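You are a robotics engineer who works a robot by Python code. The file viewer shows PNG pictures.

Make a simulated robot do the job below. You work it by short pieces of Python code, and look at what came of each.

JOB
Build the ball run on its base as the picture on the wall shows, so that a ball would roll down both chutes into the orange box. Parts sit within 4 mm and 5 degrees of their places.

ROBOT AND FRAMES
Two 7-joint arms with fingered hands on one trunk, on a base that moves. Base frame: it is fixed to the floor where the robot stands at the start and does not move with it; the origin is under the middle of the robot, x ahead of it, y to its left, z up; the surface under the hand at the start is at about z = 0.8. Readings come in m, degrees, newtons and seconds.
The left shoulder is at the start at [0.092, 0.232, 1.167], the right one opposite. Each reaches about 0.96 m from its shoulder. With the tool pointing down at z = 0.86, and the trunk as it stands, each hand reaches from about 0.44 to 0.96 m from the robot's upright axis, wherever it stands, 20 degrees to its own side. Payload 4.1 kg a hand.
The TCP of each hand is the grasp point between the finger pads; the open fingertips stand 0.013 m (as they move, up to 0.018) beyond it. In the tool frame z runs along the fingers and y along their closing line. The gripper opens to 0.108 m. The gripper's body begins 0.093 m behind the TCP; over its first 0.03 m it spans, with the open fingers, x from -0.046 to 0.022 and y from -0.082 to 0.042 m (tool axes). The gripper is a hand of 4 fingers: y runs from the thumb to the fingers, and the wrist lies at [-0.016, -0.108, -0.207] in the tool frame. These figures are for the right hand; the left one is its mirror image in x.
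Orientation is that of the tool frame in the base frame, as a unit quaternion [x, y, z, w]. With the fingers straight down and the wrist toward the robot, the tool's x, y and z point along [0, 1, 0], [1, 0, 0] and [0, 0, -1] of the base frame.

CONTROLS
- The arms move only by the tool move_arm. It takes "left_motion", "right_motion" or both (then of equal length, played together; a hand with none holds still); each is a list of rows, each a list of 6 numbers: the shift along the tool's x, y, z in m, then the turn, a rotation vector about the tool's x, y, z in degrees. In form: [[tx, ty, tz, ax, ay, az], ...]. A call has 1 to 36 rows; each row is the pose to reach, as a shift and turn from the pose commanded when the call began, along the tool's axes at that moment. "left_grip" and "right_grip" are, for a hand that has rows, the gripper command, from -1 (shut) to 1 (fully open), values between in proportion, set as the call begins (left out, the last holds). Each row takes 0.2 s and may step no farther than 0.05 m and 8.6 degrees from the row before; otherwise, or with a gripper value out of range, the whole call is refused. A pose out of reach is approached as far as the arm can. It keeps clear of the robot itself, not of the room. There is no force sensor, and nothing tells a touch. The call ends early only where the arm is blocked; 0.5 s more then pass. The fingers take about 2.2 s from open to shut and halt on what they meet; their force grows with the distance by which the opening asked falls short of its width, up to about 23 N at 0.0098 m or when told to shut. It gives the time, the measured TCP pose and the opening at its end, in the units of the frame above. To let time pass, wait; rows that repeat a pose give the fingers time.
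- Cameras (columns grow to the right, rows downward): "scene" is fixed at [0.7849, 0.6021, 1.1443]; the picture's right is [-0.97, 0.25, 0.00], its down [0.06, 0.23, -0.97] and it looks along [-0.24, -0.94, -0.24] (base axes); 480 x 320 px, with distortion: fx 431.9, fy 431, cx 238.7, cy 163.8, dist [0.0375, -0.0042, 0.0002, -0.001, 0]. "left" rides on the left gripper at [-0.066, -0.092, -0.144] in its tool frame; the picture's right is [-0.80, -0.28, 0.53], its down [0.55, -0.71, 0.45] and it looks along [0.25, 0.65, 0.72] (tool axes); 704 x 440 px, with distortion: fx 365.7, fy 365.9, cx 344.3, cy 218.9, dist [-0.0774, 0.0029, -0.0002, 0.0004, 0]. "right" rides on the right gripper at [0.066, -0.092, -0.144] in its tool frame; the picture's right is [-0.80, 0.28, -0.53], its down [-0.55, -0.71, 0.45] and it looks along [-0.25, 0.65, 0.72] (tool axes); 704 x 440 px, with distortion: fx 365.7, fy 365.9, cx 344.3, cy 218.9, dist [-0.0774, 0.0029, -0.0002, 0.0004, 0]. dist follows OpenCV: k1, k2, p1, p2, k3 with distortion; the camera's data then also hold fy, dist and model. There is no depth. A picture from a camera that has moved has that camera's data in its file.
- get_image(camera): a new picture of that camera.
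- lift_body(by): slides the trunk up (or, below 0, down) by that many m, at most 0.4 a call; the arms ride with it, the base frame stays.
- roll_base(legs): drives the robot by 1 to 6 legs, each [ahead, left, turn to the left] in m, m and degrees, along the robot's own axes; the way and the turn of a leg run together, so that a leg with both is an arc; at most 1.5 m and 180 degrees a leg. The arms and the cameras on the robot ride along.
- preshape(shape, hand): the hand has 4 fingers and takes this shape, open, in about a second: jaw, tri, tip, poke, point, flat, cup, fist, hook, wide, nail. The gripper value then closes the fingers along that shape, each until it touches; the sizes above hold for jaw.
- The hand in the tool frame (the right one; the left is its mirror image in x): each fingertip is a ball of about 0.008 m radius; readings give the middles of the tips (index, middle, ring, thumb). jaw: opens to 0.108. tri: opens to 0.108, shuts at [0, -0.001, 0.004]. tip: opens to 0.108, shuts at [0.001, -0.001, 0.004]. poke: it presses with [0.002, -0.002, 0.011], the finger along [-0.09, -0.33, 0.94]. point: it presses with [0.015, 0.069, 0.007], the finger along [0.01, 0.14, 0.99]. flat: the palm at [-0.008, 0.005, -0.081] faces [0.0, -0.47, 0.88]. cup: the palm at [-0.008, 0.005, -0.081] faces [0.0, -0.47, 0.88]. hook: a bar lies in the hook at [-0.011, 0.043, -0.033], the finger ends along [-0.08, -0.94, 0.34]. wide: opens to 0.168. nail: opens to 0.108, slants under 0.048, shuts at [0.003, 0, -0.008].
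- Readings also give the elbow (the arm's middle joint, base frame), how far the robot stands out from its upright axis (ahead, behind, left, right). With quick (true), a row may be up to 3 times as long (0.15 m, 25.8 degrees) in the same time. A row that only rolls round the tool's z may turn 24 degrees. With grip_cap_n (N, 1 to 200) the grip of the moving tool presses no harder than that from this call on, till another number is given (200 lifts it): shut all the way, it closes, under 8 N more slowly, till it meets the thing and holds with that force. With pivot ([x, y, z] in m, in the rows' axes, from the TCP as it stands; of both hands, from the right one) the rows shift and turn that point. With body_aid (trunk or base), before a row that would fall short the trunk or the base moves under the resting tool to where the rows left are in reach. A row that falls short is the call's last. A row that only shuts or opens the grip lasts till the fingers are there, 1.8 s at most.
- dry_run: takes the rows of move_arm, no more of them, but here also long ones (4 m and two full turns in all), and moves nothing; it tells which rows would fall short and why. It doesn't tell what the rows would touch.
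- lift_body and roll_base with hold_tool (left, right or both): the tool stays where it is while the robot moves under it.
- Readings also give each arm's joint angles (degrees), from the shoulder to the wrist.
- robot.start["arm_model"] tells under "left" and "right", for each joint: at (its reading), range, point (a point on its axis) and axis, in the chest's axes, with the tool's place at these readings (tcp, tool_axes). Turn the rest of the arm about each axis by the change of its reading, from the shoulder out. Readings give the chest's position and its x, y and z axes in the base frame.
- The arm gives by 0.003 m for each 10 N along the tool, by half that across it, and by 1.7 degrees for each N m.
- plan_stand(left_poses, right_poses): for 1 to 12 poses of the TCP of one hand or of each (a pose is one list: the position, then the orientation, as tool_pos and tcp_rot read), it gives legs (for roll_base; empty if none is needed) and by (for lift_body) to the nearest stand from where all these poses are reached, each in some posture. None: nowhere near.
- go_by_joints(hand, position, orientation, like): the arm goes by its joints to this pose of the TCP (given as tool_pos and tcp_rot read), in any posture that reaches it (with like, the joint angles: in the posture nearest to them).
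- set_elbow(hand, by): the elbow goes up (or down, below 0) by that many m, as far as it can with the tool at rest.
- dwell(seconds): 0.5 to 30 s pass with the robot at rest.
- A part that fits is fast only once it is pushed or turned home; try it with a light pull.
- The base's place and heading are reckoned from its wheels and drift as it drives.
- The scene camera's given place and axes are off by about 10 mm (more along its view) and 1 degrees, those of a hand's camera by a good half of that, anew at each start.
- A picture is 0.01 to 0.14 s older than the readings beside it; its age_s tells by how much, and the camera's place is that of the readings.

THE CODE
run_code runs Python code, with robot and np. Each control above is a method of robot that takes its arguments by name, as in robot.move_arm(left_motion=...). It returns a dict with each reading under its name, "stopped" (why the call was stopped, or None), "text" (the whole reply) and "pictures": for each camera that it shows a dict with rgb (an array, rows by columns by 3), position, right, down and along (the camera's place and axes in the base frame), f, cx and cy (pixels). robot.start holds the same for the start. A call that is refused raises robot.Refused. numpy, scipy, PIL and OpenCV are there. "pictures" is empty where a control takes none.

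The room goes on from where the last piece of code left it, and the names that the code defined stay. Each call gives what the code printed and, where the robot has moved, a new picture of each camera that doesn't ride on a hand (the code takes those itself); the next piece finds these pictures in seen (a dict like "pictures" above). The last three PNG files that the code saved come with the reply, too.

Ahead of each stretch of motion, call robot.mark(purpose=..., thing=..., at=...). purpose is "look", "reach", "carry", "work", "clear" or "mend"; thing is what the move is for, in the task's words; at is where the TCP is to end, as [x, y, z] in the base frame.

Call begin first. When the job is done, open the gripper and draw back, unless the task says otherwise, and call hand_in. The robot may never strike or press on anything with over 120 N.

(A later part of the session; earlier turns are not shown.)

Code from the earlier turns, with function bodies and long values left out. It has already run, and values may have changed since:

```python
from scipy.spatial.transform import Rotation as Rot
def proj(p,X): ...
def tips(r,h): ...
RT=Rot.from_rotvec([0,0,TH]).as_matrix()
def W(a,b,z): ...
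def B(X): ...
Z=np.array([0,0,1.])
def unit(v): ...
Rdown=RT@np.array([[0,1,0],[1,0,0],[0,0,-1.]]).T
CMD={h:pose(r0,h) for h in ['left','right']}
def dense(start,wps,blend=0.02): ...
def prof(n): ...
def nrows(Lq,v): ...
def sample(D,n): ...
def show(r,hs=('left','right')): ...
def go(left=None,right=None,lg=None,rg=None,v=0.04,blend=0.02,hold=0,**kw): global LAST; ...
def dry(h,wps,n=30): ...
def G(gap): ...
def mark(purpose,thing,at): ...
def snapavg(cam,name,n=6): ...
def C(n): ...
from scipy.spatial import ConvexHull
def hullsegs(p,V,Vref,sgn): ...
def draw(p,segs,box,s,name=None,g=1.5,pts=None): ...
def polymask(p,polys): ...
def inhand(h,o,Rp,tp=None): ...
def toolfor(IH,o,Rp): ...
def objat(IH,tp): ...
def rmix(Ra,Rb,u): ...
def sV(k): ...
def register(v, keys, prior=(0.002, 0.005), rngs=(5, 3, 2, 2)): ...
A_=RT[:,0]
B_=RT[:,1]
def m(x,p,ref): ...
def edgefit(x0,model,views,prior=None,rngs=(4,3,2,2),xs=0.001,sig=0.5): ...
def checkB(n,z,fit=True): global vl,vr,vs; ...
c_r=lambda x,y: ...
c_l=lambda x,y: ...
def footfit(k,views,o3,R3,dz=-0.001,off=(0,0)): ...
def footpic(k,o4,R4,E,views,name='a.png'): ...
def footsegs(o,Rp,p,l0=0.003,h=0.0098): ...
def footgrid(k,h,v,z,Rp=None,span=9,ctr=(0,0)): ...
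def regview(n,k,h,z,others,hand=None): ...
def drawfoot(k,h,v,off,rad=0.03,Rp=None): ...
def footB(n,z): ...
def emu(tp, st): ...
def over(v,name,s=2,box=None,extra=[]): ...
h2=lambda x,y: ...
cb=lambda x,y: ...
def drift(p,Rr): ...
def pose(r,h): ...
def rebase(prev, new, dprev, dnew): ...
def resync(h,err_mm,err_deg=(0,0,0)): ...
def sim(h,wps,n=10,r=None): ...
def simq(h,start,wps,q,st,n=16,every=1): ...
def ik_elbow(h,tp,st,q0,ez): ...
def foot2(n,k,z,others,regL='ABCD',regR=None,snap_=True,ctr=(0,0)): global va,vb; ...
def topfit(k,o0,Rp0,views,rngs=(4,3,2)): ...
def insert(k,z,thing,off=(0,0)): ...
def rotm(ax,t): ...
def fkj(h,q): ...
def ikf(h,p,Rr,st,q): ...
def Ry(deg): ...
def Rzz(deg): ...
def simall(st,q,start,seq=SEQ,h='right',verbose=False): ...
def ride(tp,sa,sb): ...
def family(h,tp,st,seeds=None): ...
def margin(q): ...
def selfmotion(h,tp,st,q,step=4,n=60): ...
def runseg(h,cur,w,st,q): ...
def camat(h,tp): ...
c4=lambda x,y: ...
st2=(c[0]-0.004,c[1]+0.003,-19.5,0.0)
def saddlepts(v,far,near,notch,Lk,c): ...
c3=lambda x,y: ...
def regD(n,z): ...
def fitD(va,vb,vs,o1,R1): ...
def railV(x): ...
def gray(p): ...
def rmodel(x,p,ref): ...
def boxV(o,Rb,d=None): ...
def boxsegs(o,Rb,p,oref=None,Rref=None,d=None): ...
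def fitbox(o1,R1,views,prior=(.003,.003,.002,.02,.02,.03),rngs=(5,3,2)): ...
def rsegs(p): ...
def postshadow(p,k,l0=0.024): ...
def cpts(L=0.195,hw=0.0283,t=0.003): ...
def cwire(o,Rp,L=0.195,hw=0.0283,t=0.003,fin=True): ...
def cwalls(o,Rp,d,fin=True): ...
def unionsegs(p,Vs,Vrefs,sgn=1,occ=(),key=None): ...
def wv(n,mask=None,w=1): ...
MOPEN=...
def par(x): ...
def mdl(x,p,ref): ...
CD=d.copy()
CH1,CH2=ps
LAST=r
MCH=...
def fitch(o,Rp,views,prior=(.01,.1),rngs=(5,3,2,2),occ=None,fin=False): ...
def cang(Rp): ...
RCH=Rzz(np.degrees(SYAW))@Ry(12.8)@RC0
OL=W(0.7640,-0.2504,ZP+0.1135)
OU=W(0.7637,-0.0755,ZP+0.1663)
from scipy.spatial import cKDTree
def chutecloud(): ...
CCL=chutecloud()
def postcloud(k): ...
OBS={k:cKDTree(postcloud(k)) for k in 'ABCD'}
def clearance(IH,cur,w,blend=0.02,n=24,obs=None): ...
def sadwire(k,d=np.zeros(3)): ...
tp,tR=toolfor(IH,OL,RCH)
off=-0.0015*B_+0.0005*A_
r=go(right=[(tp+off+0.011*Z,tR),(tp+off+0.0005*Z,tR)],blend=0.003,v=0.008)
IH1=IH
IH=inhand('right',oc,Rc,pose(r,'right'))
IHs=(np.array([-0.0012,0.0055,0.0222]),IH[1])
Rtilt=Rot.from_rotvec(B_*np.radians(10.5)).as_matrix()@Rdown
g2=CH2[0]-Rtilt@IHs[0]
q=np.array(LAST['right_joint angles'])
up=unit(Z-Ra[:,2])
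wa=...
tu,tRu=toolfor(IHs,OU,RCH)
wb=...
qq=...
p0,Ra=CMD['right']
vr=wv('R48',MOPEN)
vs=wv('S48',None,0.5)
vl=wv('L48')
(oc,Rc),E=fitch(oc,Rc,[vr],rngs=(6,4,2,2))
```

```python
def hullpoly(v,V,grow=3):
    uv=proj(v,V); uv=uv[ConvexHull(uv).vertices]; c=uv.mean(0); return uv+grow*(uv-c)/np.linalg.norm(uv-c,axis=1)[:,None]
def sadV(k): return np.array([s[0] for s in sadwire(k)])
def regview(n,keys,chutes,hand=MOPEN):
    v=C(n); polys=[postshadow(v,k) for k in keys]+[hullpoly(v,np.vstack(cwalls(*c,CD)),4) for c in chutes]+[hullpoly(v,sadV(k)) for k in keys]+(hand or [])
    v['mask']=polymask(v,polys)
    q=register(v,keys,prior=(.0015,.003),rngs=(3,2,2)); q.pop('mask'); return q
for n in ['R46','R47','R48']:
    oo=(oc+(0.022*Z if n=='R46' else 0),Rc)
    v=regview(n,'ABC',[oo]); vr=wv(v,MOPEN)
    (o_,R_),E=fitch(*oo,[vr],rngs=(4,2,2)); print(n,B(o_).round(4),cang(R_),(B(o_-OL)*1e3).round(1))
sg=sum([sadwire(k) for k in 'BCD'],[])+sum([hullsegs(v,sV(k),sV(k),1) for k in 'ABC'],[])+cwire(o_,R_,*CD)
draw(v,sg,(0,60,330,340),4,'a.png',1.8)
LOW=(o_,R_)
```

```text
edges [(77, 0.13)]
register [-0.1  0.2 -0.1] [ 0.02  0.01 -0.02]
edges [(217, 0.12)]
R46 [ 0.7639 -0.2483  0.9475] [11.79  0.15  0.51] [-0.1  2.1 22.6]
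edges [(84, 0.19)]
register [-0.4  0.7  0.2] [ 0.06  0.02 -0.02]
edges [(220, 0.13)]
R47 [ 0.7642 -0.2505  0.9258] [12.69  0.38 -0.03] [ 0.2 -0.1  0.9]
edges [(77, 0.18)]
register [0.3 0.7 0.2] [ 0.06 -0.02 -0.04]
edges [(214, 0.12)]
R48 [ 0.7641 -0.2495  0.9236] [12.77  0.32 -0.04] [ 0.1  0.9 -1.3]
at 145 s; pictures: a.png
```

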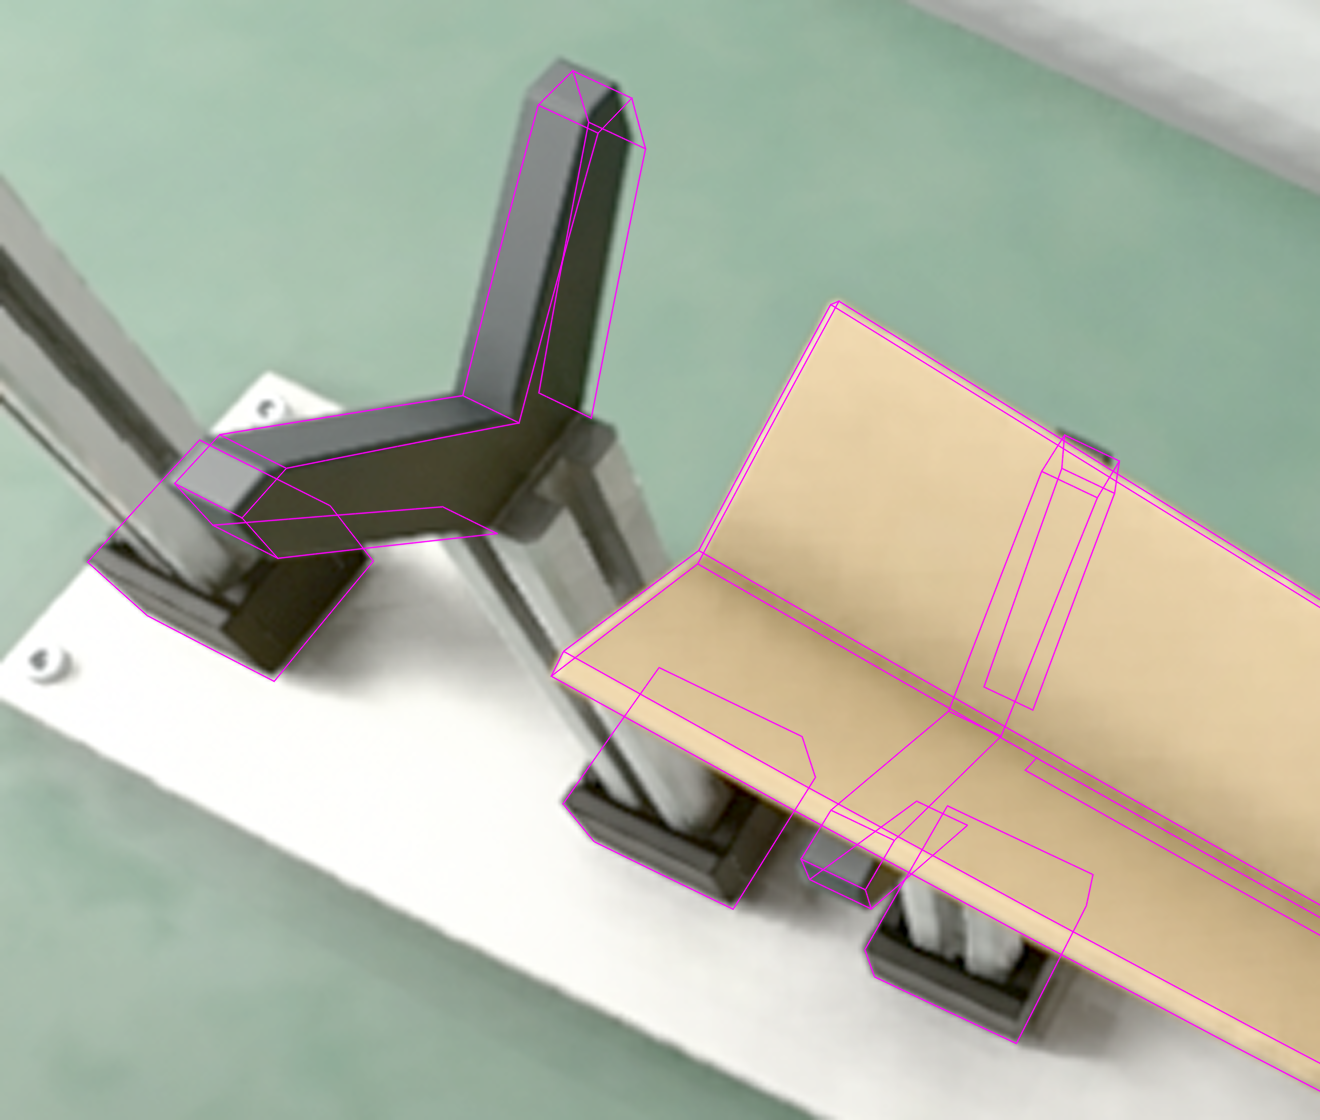

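```python
p0,Ra=CMD['right']
mark('reach','upper chute',g2)
wa=[(p0+0.068*up,Ra),(W(0.67,-0.295,1.012),rmix(Ra,Rtilt,.4)),(g2+0.085*Z+0.02*A_,Rtilt),(g2+0.045*Z+0.004*A_,Rtilt)]
# fingertip clearance from the lower chute on the way
T_=cKDTree(LOW[0]+CCL@LOW[1].T); ft=np.array(LAST['right_fingertips'])
print([round((T_.query(p+ft@R.T)[0].min()-.008)*1e3) for p,R in sample(dense(CMD['right'],wa,0.012),40)][:22])
r=go(right=wa,blend=0.012,v=0.04)
snapavg('scene','S49',4); snapavg('right','R49',4); snapavg('left','L49',4)
vr=wv('R49',MOPEN); vs=wv('S49',[[(255,150),(325,150),(325,163),(255,163)]],0.7)
(o2f,R2f),E=fitch(*CH2,[vr,vs],prior=(.003,.01),rngs=(4,2,2)); print(B(o2f).round(4),cang(R2f))
draw(vr,cwire(o2f,R2f,*CD),(0,0,704,440),2,'c.png',1,pts=[e[2] for e in E[0]]); draw(C('L49'),cwire(*LOW,*CD),(500,0,680,150),7,'b.png',1.5)
```

```text
[13, 10, 10, 15, 23, 32, 39, 41, 41, 42, 45, 48, 45, 43, 44, 45, 47, 50, 54, 59, 65, 72]
t 148.1 stopped: None
right at [ 0.4758 -0.3717  0.8858] err mm [-2.   1.4 -0.7] deg [ 0.13  0.29 -0.23] gap 0.0846 q [56.9, 92.6, -74.8, 139.7, 52.3, -61.2, 77.2] elb [ 0.19 -0.64  1.2 ]
edges [(203, 0.08), (27, 0.16)]
[ 0.4759 -0.373   0.8175] [ 0.01  0.46 -0.03]
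at 148 s; pictures: scene, c.png, b.png
```

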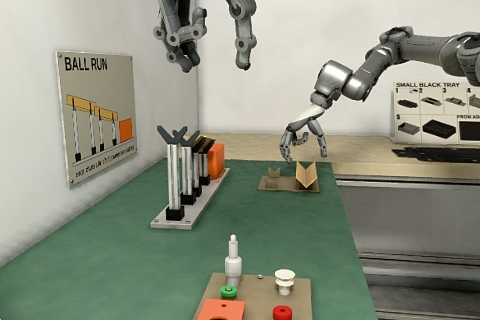

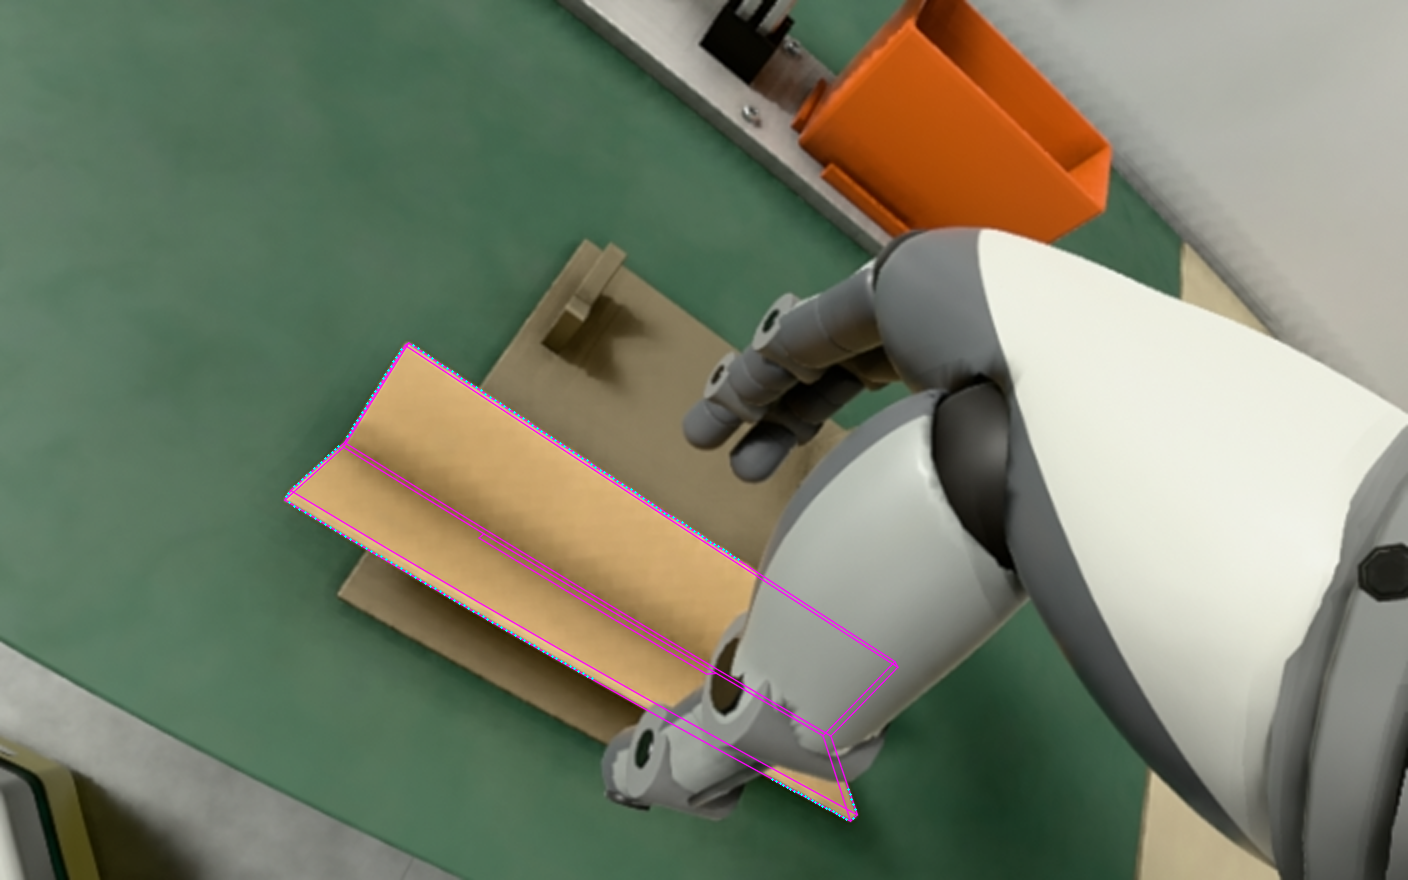

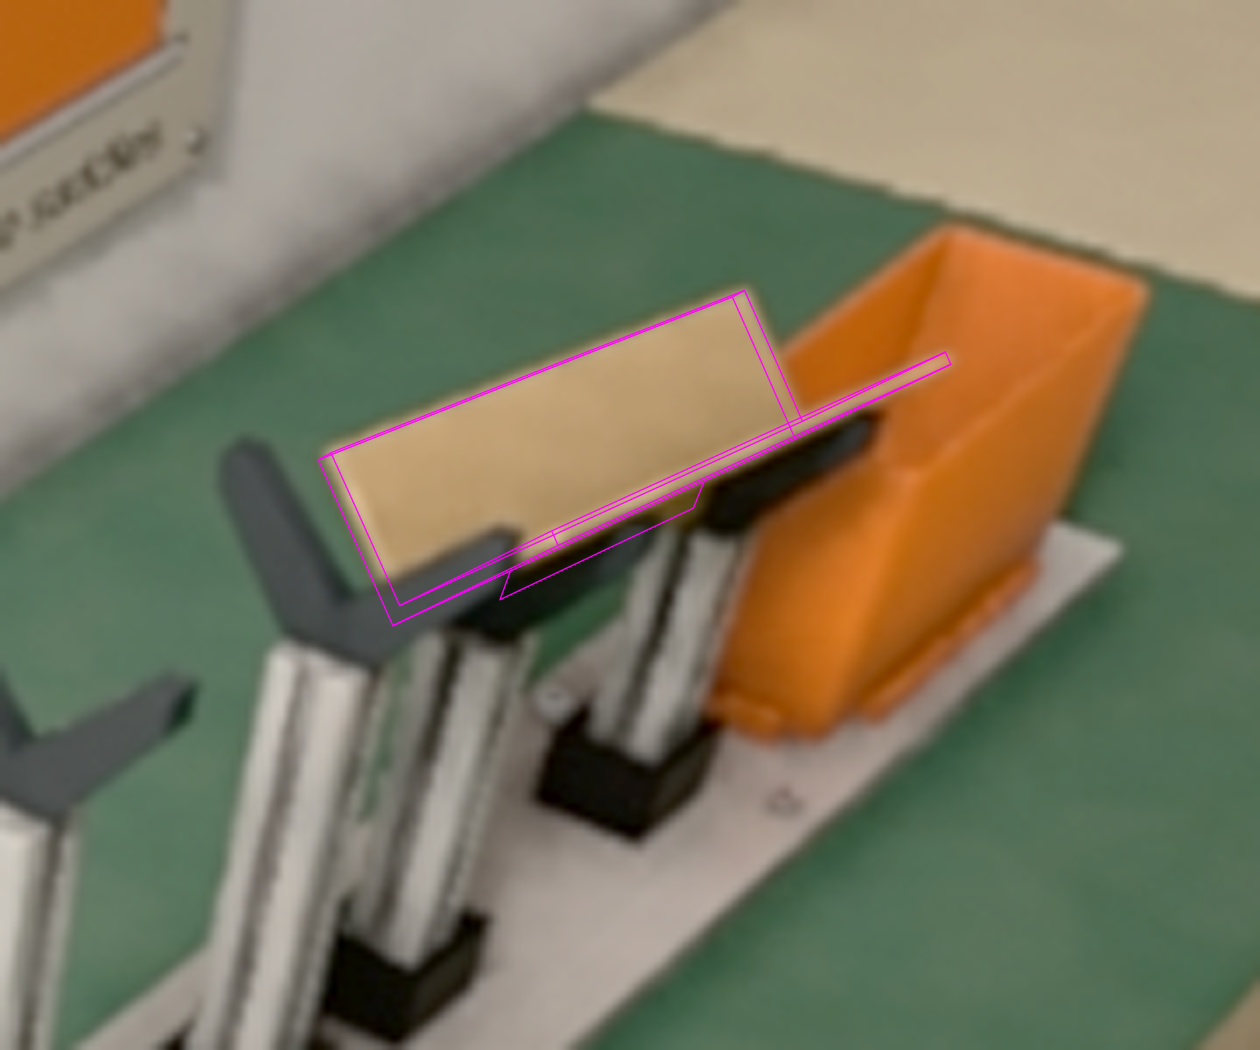

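```python
err=pose(LAST,'right')[0]-CMD['right'][0]
g2c=o2f-Rtilt@np.array([-0.0012,0.008,0.0222])-0.7*err; print(B(g2c).round(4))
mark('reach','upper chute',g2c)
r=go(right=[(g2c,Rtilt)],v=0.025)
snapavg('scene','S50',3); snapavg('right','R50',3)
vr=wv('R50',MOPEN)
(o_,R_),E=fitch(o2f,R2f,[vr],prior=(.003,.01),rngs=(4,2,2)); print(B(o_).round(4),cang(R_))
ih=inhand('right',o_,R_,pose(r,'right')); print(ih[0].round(4)); print('tips in chute',((tips(LAST,'right')-o_)@R_*1e3).round(1))
if np.abs(ih[0]-[-0.0012,0.008,0.0222]).max()<0.003:
    r=robot.move_arm(right_motion=[[0]*6]*3,right_grip=-1,grip_cap_n=6); LAST=r; show(r,['right'])
    print(r['right_fingertips'])
    snapavg('scene','S51',4); snapavg('right','R51',4)
    vr=wv('R51',MCH); vs=wv('S51',[[(255,150),(325,150),(325,163),(255,163)]],0.7)
    (oc,Rc),E=fitch(o_,R_,[vr],rngs=(8,5,3,2,2)); print(B(oc).round(4),cang(Rc))
    IH=inhand('right',oc,Rc,pose(r,'right')); print(IH[0].round(4)); print('tips in chute',((tips(LAST,'right')-oc)@Rc*1e3).round(1))
    draw(vr,cwire(oc,Rc,*CD),(0,100,704,440),2,'c.png',1,pts=[e[2] for e in E[0]]); draw(vs,cwire(oc,Rc,*CD),(255,130,345,200),12,'a.png',1)
```

```text
[ 0.4735 -0.3727  0.8413]
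t 149.3 stopped: None
right at [ 0.4728 -0.3717  0.8418] err mm [-0.7  1.1  0.5] deg [ 0.03  0.35 -0.22] gap 0.0846 q [53.2, 89.8, -78.9, 137.8, 43.8, -58.7, 80.6] elb [ 0.2  -0.64  1.18]
edges [(224, 0.11)]
[ 0.4751 -0.3754  0.8186] [-0.08  0.32 -0.15]
[-0.0037  0.0066  0.0224]
tips in chute [[ 43.6  12.3  10.4]
 [ 43.8  -5.3  10.9]
 [  1.3 -23.2  84.4]
 [-51.3  -2.1  29.3]]
t 152.0 stopped: None
right at [ 0.4729 -0.3719  0.8419] err mm [-0.6  0.9  0.6] deg [ 0.03  0.35 -0.22] gap 0.038 q [53.2, 89.8, -78.9, 137.8, 43.8, -58.7, 80.6] elb [ 0.2  -0.64  1.18]
[[0.0088, 0.0234, 0.0041], [-0.0101, 0.0215, 0.0042], [-0.0264, -0.0075, -0.066], [-0.0029, -0.0327, 0.0028]]
edges [(246, 0.1)]
[ 0.4734 -0.3753  0.8207] [-0.07 -0.11  0.09]
[-0.0034  0.0045  0.0207]
tips in chute [[ 21.7  12.1  12.8]
 [ 19.8  -6.8  13. ]
 [  4.6 -23.1  87.4]
 [-33.2   0.7  24.7]]
at 152 s; pictures: scene, c.png, a.png
```

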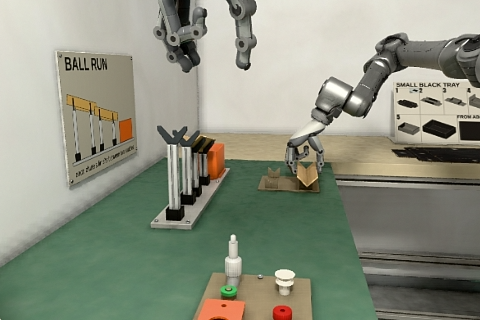

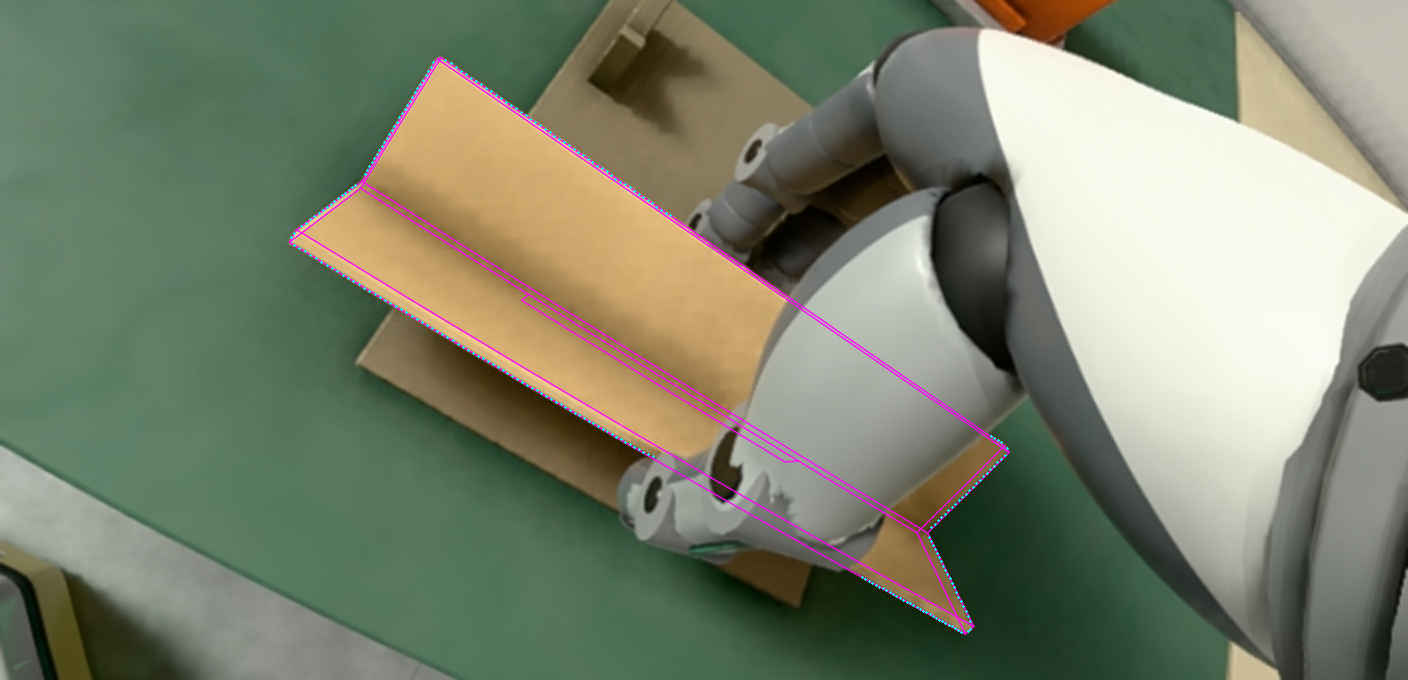

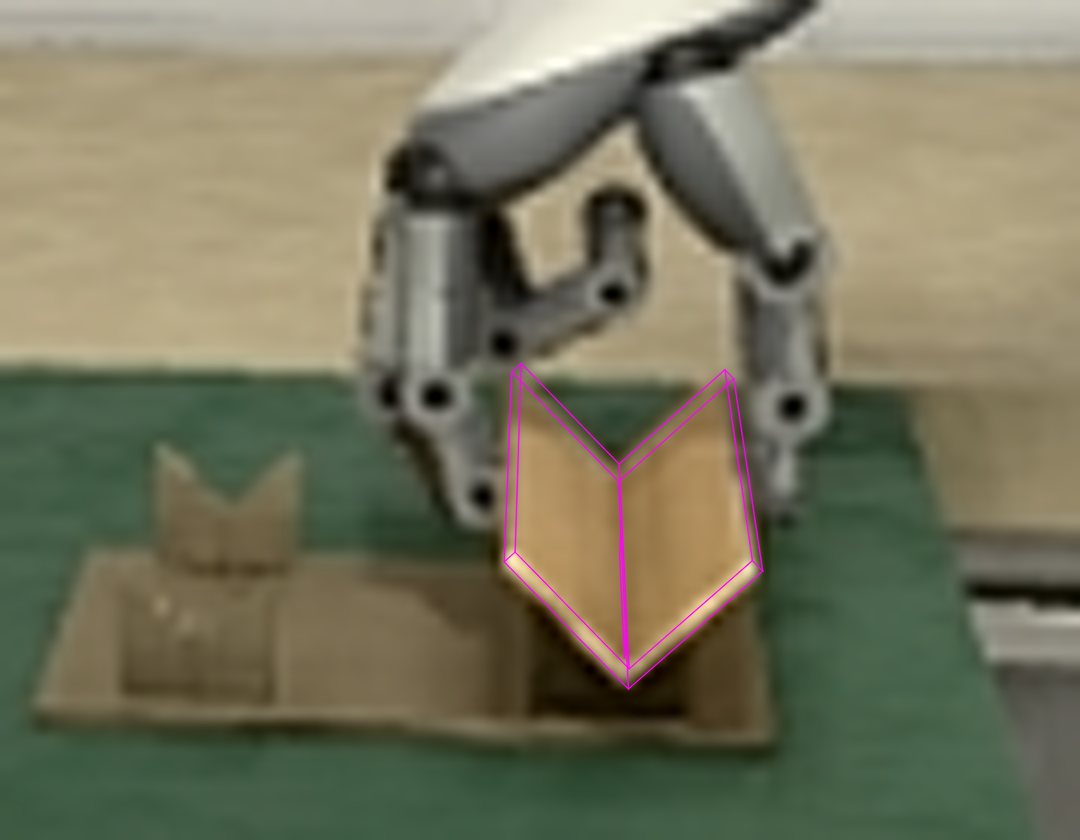

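```python
OBS['low']=cKDTree(LOW[0]+CCL@LOW[1].T)
tu,tRu=toolfor(IH,OU,RCH); print(B(tu).round(4))
cur=CMD['right']
wb=[(cur[0]+0.055*Z+0.004*A_,Rtilt),(W(0.56,-0.29,0.995),rmix(Rtilt,tRu,.3)),(tu+0.06*Z-0.075*A_-0.025*B_,tRu),(tu+0.06*Z,tRu),(tu+0.022*Z-0.0015*B_,tRu)]
clearance(IH,cur,wb,0.015,22)
q1,em,mm,cl,pts=runseg('right',cur,wb,st2,np.array(LAST['right_joint angles'])); print(q1.round(),em,mm,cl)
X=OU+CCL@RCH.T; print({k:round(T_.query(X)[0].min()*1e3,1) for k,T_ in OBS.items()})
print(nrows(dense(cur,wb,0.015)[2],0.032))
```

```text
[ 0.7632 -0.0769  0.9992]
[ 0.475 -0.376  0.826] {'A': 353, 'B': 287, 'C': 262, 'D': 243, 'box': 232, 'low': 244}
[ 0.476 -0.376  0.843] {'A': 352, 'B': 286, 'C': 257, 'D': 237, 'box': 231, 'low': 239}
[ 0.48  -0.374  0.87 ] {'A': 348, 'B': 279, 'C': 245, 'D': 227, 'box': 226, 'low': 230}
[ 0.492 -0.362  0.891] {'A': 331, 'B': 257, 'C': 226, 'D': 213, 'box': 216, 'low': 216}
[ 0.507 -0.347  0.91 ] {'A': 307, 'B': 233, 'C': 205, 'D': 198, 'box': 203, 'low': 200}
[ 0.523 -0.331  0.928] {'A': 282, 'B': 209, 'C': 186, 'D': 184, 'box': 192, 'low': 186}
[ 0.538 -0.315  0.947] {'A': 257, 'B': 187, 'C': 169, 'D': 172, 'box': 184, 'low': 171}
[ 0.554 -0.299  0.964] {'A': 234, 'B': 167, 'C': 157, 'D': 162, 'box': 178, 'low': 158}
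[ 0.569 -0.279  0.977] {'A': 209, 'B': 147, 'C': 146, 'D': 153, 'box': 171, 'low': 145}
[ 0.585 -0.256  0.986] {'A': 183, 'B': 129, 'C': 135, 'D': 142, 'box': 163, 'low': 133}
[ 0.6   -0.233  0.993] {'A': 157, 'B': 115, 'C': 125, 'D': 132, 'box': 158, 'low': 121}
[ 0.616 -0.21   1.001] {'A': 132, 'B': 104, 'C': 115, 'D': 122, 'box': 157, 'low': 111}
[ 0.631 -0.187  1.009] {'A': 110, 'B': 95, 'C': 106, 'D': 116, 'box': 160, 'low': 101}
[ 0.647 -0.163  1.017] {'A': 91, 'B': 87, 'C': 97, 'D': 115, 'box': 167, 'low': 93}
[ 0.662 -0.14   1.024] {'A': 77, 'B': 78, 'C': 87, 'D': 119, 'box': 178, 'low': 83}
[ 0.678 -0.117  1.032] {'A': 68, 'B': 65, 'C': 78, 'D': 129, 'box': 193, 'low': 71}
[ 0.698 -0.099  1.037] {'A': 54, 'B': 51, 'C': 66, 'D': 137, 'box': 205, 'low': 60}
[ 0.724 -0.089  1.038] {'A': 35, 'B': 34, 'C': 56, 'D': 141, 'box': 210, 'low': 47}
[ 0.749 -0.08   1.036] {'A': 29, 'B': 32, 'C': 55, 'D': 147, 'box': 216, 'low': 43}
[ 0.763 -0.077  1.021] {'A': 26, 'B': 28, 'C': 48, 'D': 145, 'box': 212, 'low': 36}
[ 0.764 -0.077  1.005] {'A': 15, 'B': 18, 'C': 37, 'D': 138, 'box': 204, 'low': 26}
[ 0.764 -0.077  1.   ] {'A': 12, 'B': 14, 'C': 33, 'D': 136, 'box': 202, 'low': 22}
[ 88.  39. -71.  75.  78. -69.  63.] 0.0001334527531888785 4.929668555718166 0.2295463754061084
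{'A': np.float64(1.0), 'B': np.float64(1.2), 'C': np.float64(20.2), 'D': np.float64(130.5), 'box': np.float64(195.2), 'low': np.float64(6.4)}
20
at 152 s; pictures: none, as the robot has not moved
```

```python
mark('carry','upper chute',tu)
r=go(right=wb,blend=0.015,v=0.032)
print(r['right_fingertips'])
snapavg('scene','S52',4); snapavg('right','R52',4); snapavg('left','L52',4)
vr=wv('R52',MCH); vs=wv('S52',None,0.5); vl=wv('L52')
IH1=IH
(oc,Rc),E=fitch(*objat(IH,pose(r,'right')),[vr],rngs=(6,4,2,2))
print(B(oc).round(4),cang(Rc),(B(oc-OU)*1e3).round(1)); IH=inhand('right',oc,Rc,pose(r,'right')); print(IH[0].round(4),np.degrees(Rot.from_matrix(IH1[1].T@IH[1]).as_rotvec()).round(2))
sg=cwire(oc,Rc,*CD)+sum([sadwire(k) for k in 'AB'],[])
draw(vr,sg+sum([hullsegs(vr,sV(k),sV(k),1) for k in 'ABCD'],[]),(0,0,704,440),2,'c.png',1,pts=[e[2] for e in E[0]]); draw(vs,cwire(oc,Rc,*CD),(125,85,235,175),10,'a.png',1); draw(vl,cwire(oc,Rc,*CD),(440,0,640,150),6,'b.png',1.3)
```

```text
t 157.3 stopped: None
right at [ 0.7627 -0.0769  1.0221] err mm [-0.5  1.5  0.9] deg [-0.14 -0.12  0.01] gap 0.0364 q [88.3, 39.6, -70.5, 76.3, 77.4, -69.9, 63.3] elb [ 0.44 -0.37  1.19]
[[0.0098, 0.0243, 0.0053], [-0.0085, 0.0219, 0.004], [-0.0268, -0.005, -0.0714], [-0.0029, -0.0327, 0.0028]]
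edges [(246, 0.1)]
[ 0.7654 -0.0758  0.9995] [11.4  -0.72  0.93] [ 1.7 -0.3 21.8]
[-0.0039  0.0068  0.0214] [-1.26 -0.52  0.85]
at 157 s; pictures: scene, c.png, a.png, b.png
```

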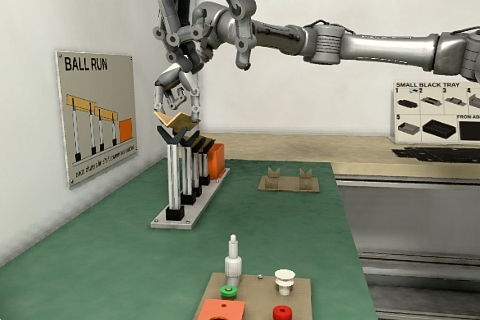

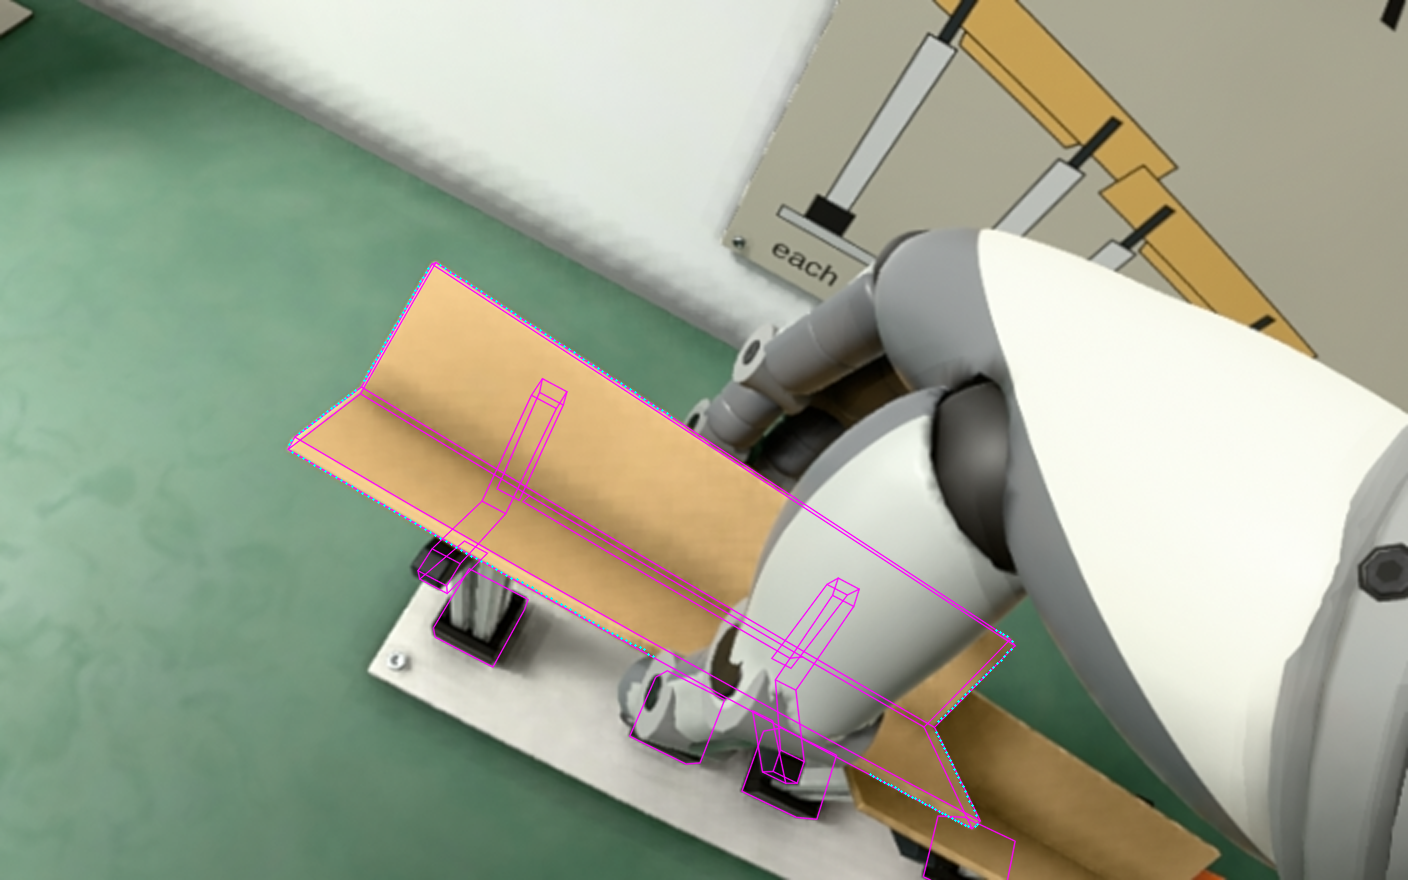

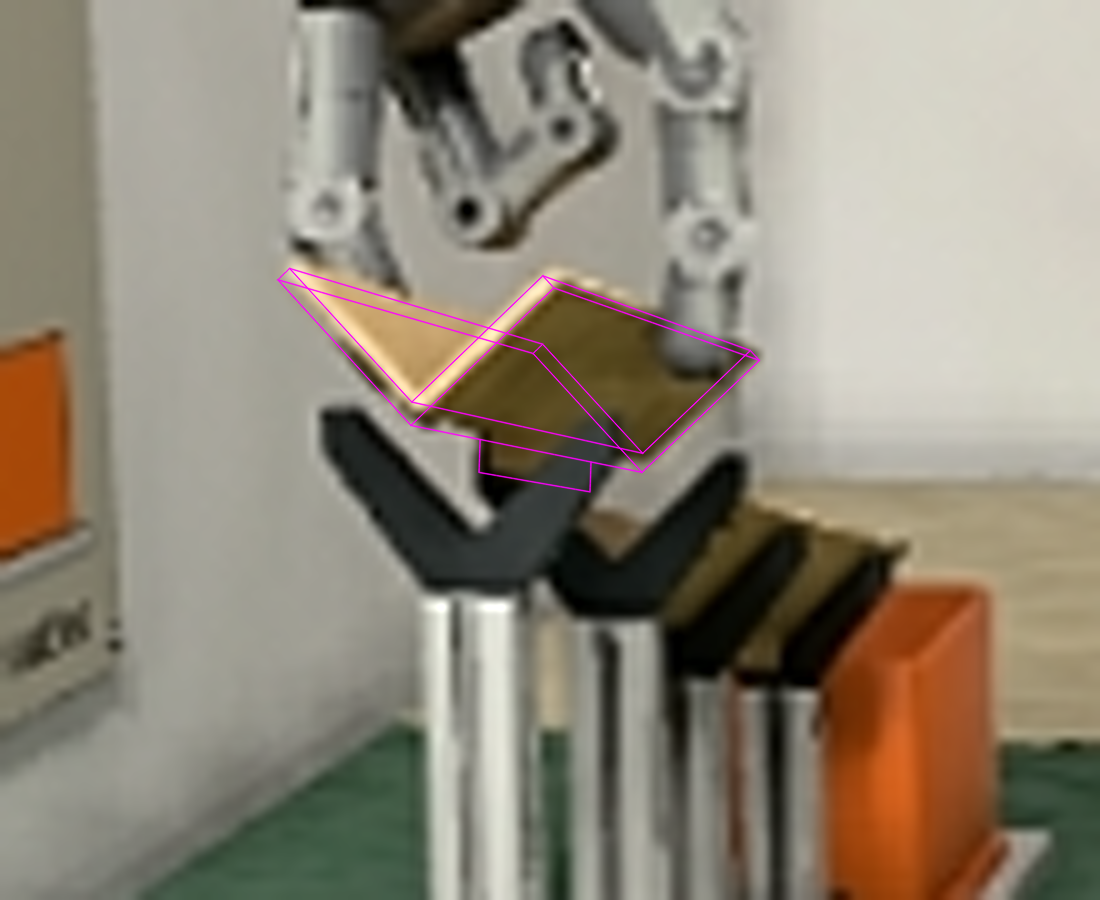

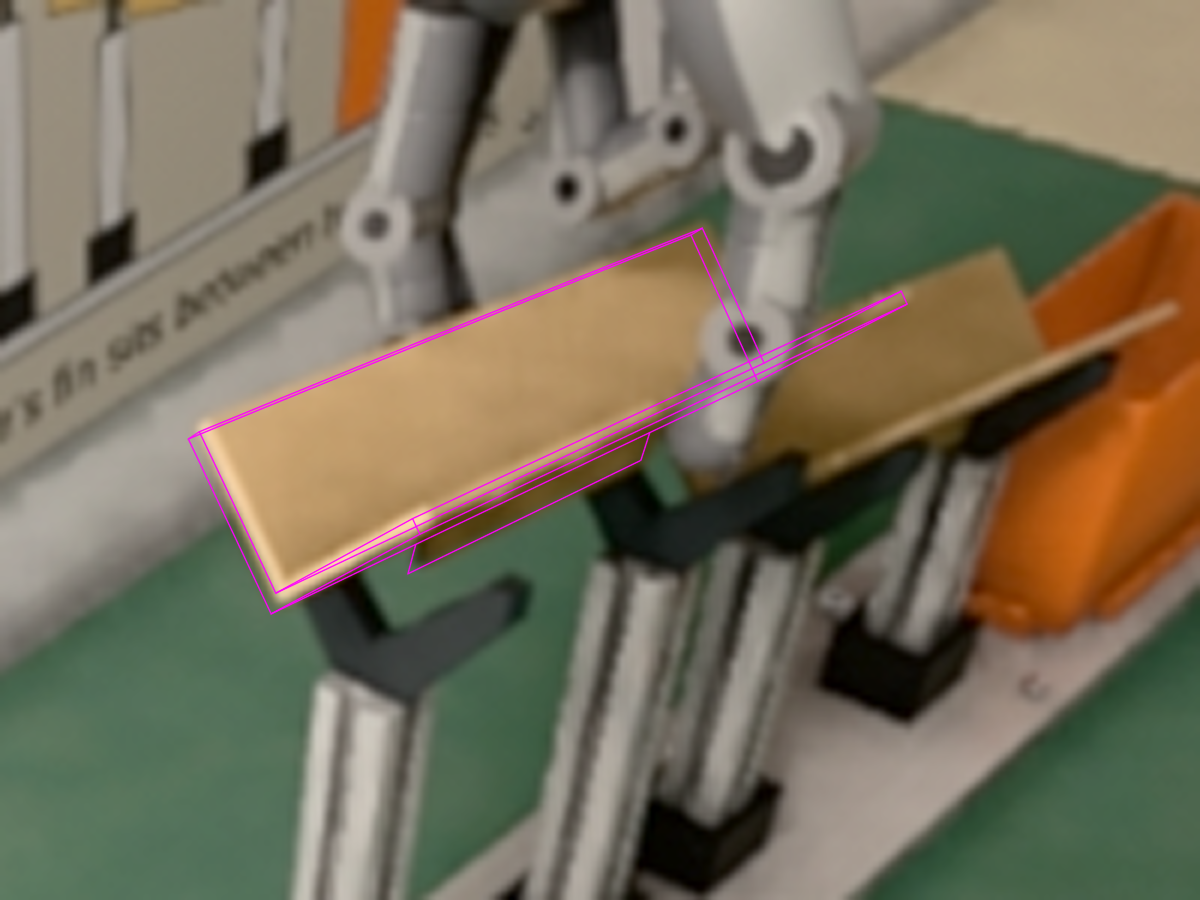

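```python
v=regview('R52','AC',[(oc,Rc),LOW],MCH); vr=wv(v,MCH)
(o_,R_),E=fitch(oc,Rc,[vr],rngs=(4,2,2)); print('R reg',B(o_).round(4),cang(R_),(B(o_-OU)*1e3).round(1))
vl=wv(regview('L52','ABCD',[(oc,Rc),LOW],None)); vs=wv(regview('S52','ABCD',[(oc,Rc),LOW],None))
vl['mask']=polymask(vl,[[(490,0),(600,0),(640,60),(580,90),(545,85),(530,40),(520,62),(490,70)],[(535,78),(555,72),(555,90),(535,92)],[(488,95),(503,92),(505,105),(490,105)]])
vs['mask']=polymask(vs,[[(150,85),(235,85),(235,175),(172,175),(172,126),(184,124),(187,118),(186,112),(175,112),(172,118),(156,112)],[(153,124),(165,124),(165,135),(153,135)]])
vr['w']=0.6
(o3,R3),E=fitch(o_,R_,[vl],prior=(.002,.003),rngs=(3,2,2),fin=False); print('L',B(o3).round(4),cang(R3),(B(o3-OU)*1e3).round(1))
draw(vl,cwire(o_,R_,*CD)+sum([sadwire(k) for k in 'AB'],[]),(440,0,640,150),6,'b.png',1.3,pts=[e[2] for e in E[0]])
draw(vs,cwire(o_,R_,*CD)+sum([sadwire(k) for k in 'AB'],[]),(140,100,220,160),14,'a.png',1)
draw(vr,cwire(o_,R_,*CD)+sum([sadwire(k) for k in 'AB'],[])+sum([hullsegs(vr,sV(k),sV(k),1) for k in 'ABCD'],[]),(170,240,450,430),5,'c.png',2)
```

```text
edges [(49, 0.16)]
register [-0.1  0.6  0.1] [ 0.05  0.01 -0.01]
edges [(246, 0.1)]
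R reg [ 0.7655 -0.0765  0.9995] [11.35 -0.74  0.94] [ 1.8 -1.  21.7]
edges [(77, 0.12)]
register [ 0.  -0.1  0.1] [-0.01 -0.01 -0.02]
edges [(34, 0.08)]
register [-0.1 -0.   0. ] [-0.01  0.   -0.01]
edges [(19, 0.1)]
L [ 0.7653 -0.0777  1.0008] [11.38 -0.74  0.93] [ 1.6 -2.2 23.1]
at 157 s; pictures: b.png, a.png, c.png
```

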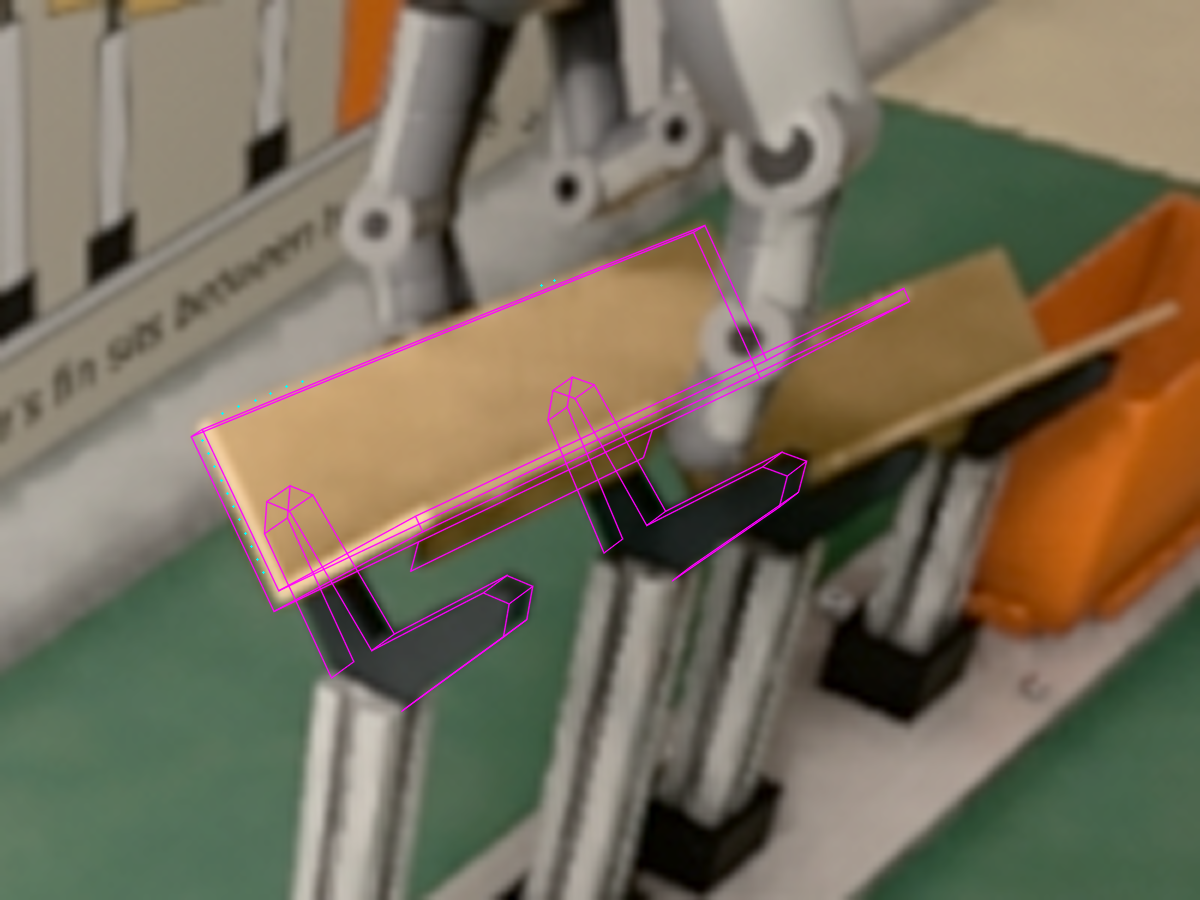

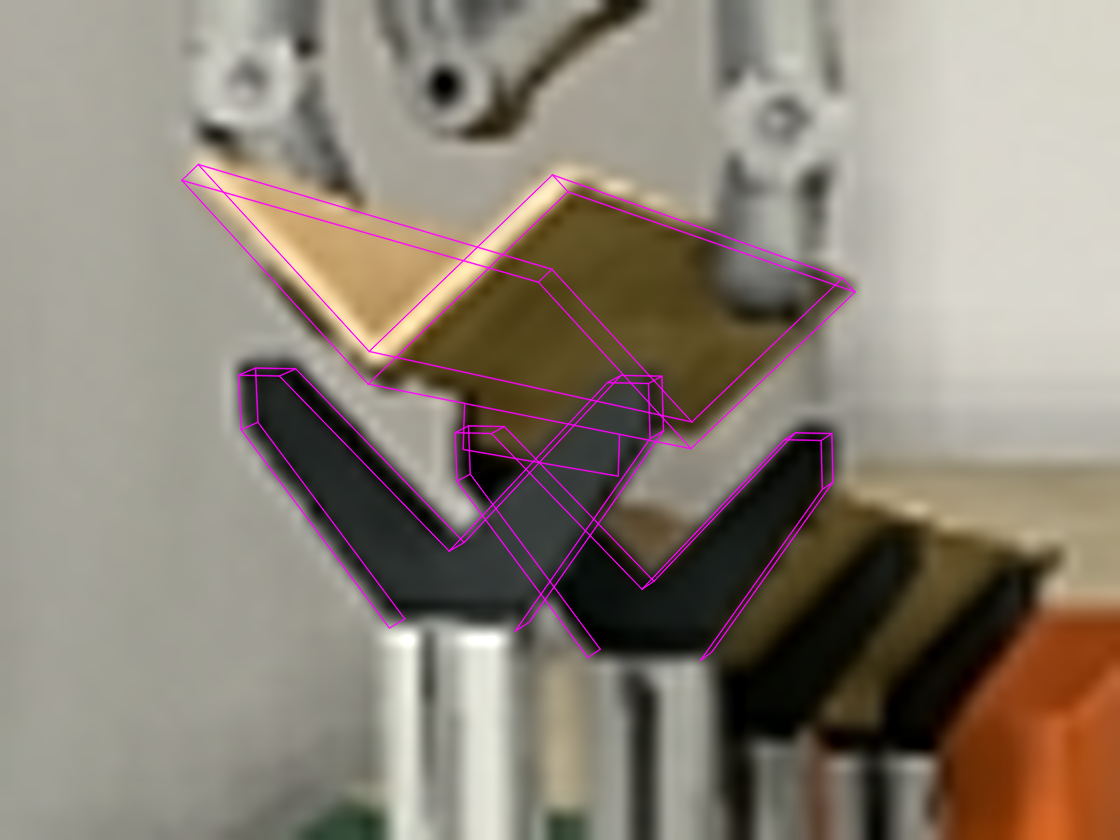

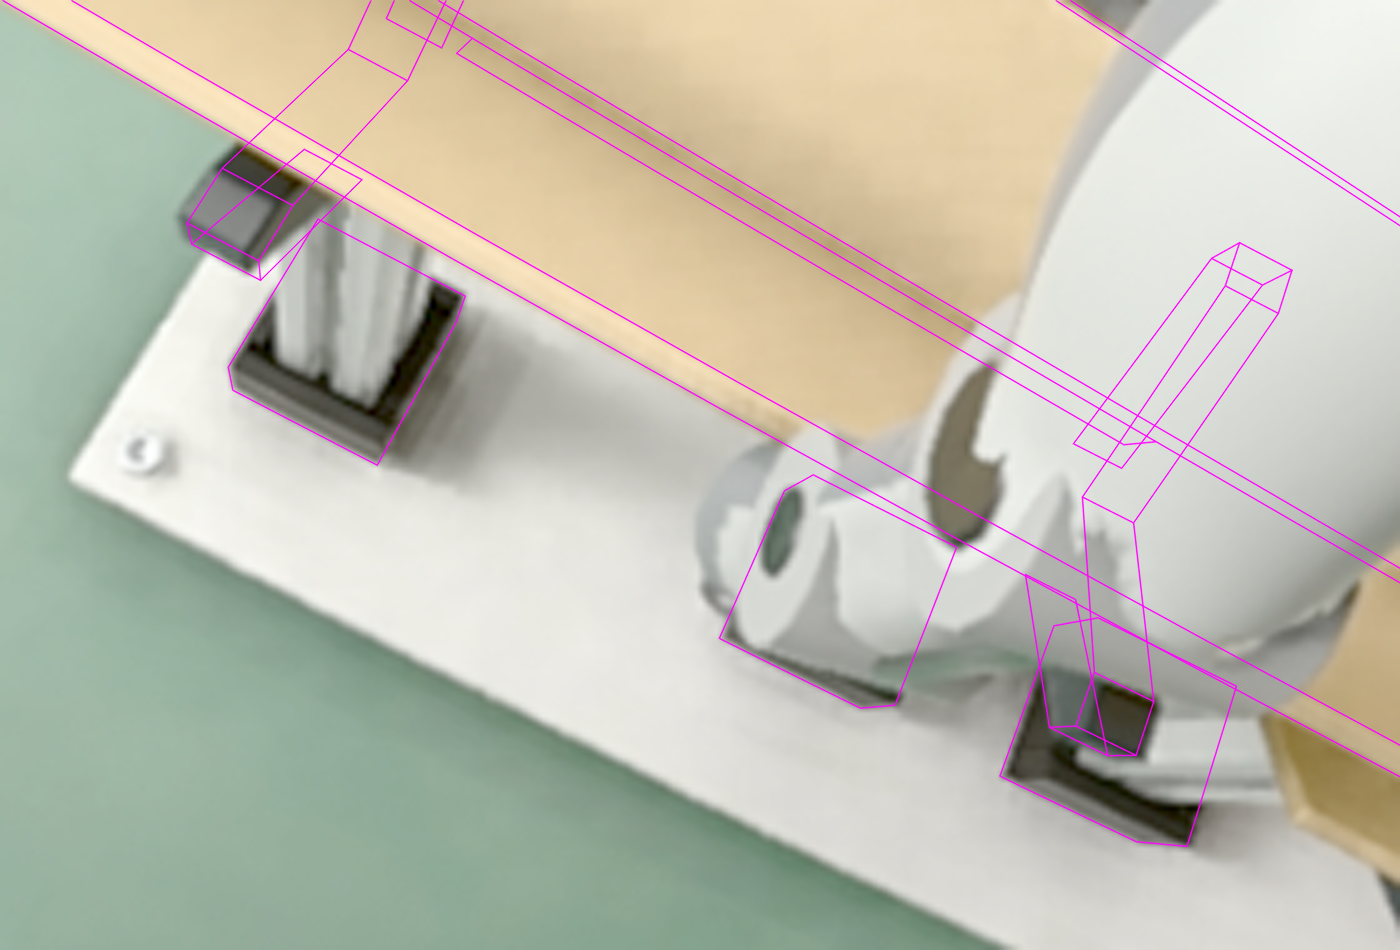

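```python
oest=OU+RT@np.array([0.0015,-0.0012,0.0222])
IHc=inhand('right',oest,R_)
tu,tRu=toolfor(IHc,OU+0.0003*B_,RCH)
mark('carry','upper chute',tu)
r=go(right=[(tu+0.011*Z,tRu),(tu+0.0008*Z,tRu)],blend=0.003,v=0.008)
print(r['right_fingertips'])
snapavg('scene','S53',4); snapavg('right','R53',4); snapavg('left','L53',4)
oo=objat(IH,pose(r,'right'))
v=regview('R53','AC',[oo,LOW],MCH); vr=wv(v,MCH)
(oc,Rc),E=fitch(*oo,[vr],rngs=(5,3,2,2)); print('R reg',B(oc).round(4),cang(Rc),(B(oc-OU)*1e3).round(1))
sg=cwire(oc,Rc,*CD)
draw(vr,sg+sum([sadwire(k) for k in 'AB'],[]),(0,0,704,440),2,'c.png',1,pts=[e[2] for e in E[0]]); draw(C('S53'),sg,(140,100,220,160),14,'a.png',1.2); draw(C('L53'),sg,(440,0,640,150),6,'b.png',1.3)
```

```text
t 159.0 stopped: None
right at [ 0.7622 -0.076   0.9998] err mm [0.3 1.4 0. ] deg [-0.08  0.32 -0.16] gap 0.0364 q [86.2, 39.2, -70.3, 76.2, 77.0, -68.7, 64.4] elb [ 0.44 -0.37  1.18]
[[0.0101, 0.024, 0.0042], [-0.0085, 0.0219, 0.004], [-0.0268, -0.005, -0.0714], [-0.0029, -0.0327, 0.0028]]
edges [(45, 0.35)]
register [-0.5  0.5 -0. ] [ 0.05  0.04 -0.03]
edges [(244, 0.09)]
R reg [ 0.764  -0.0753  0.9791] [12.94  0.13  0.14] [0.3 0.2 1.4]
at 159 s; pictures: scene, c.png, a.png, b.png
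```

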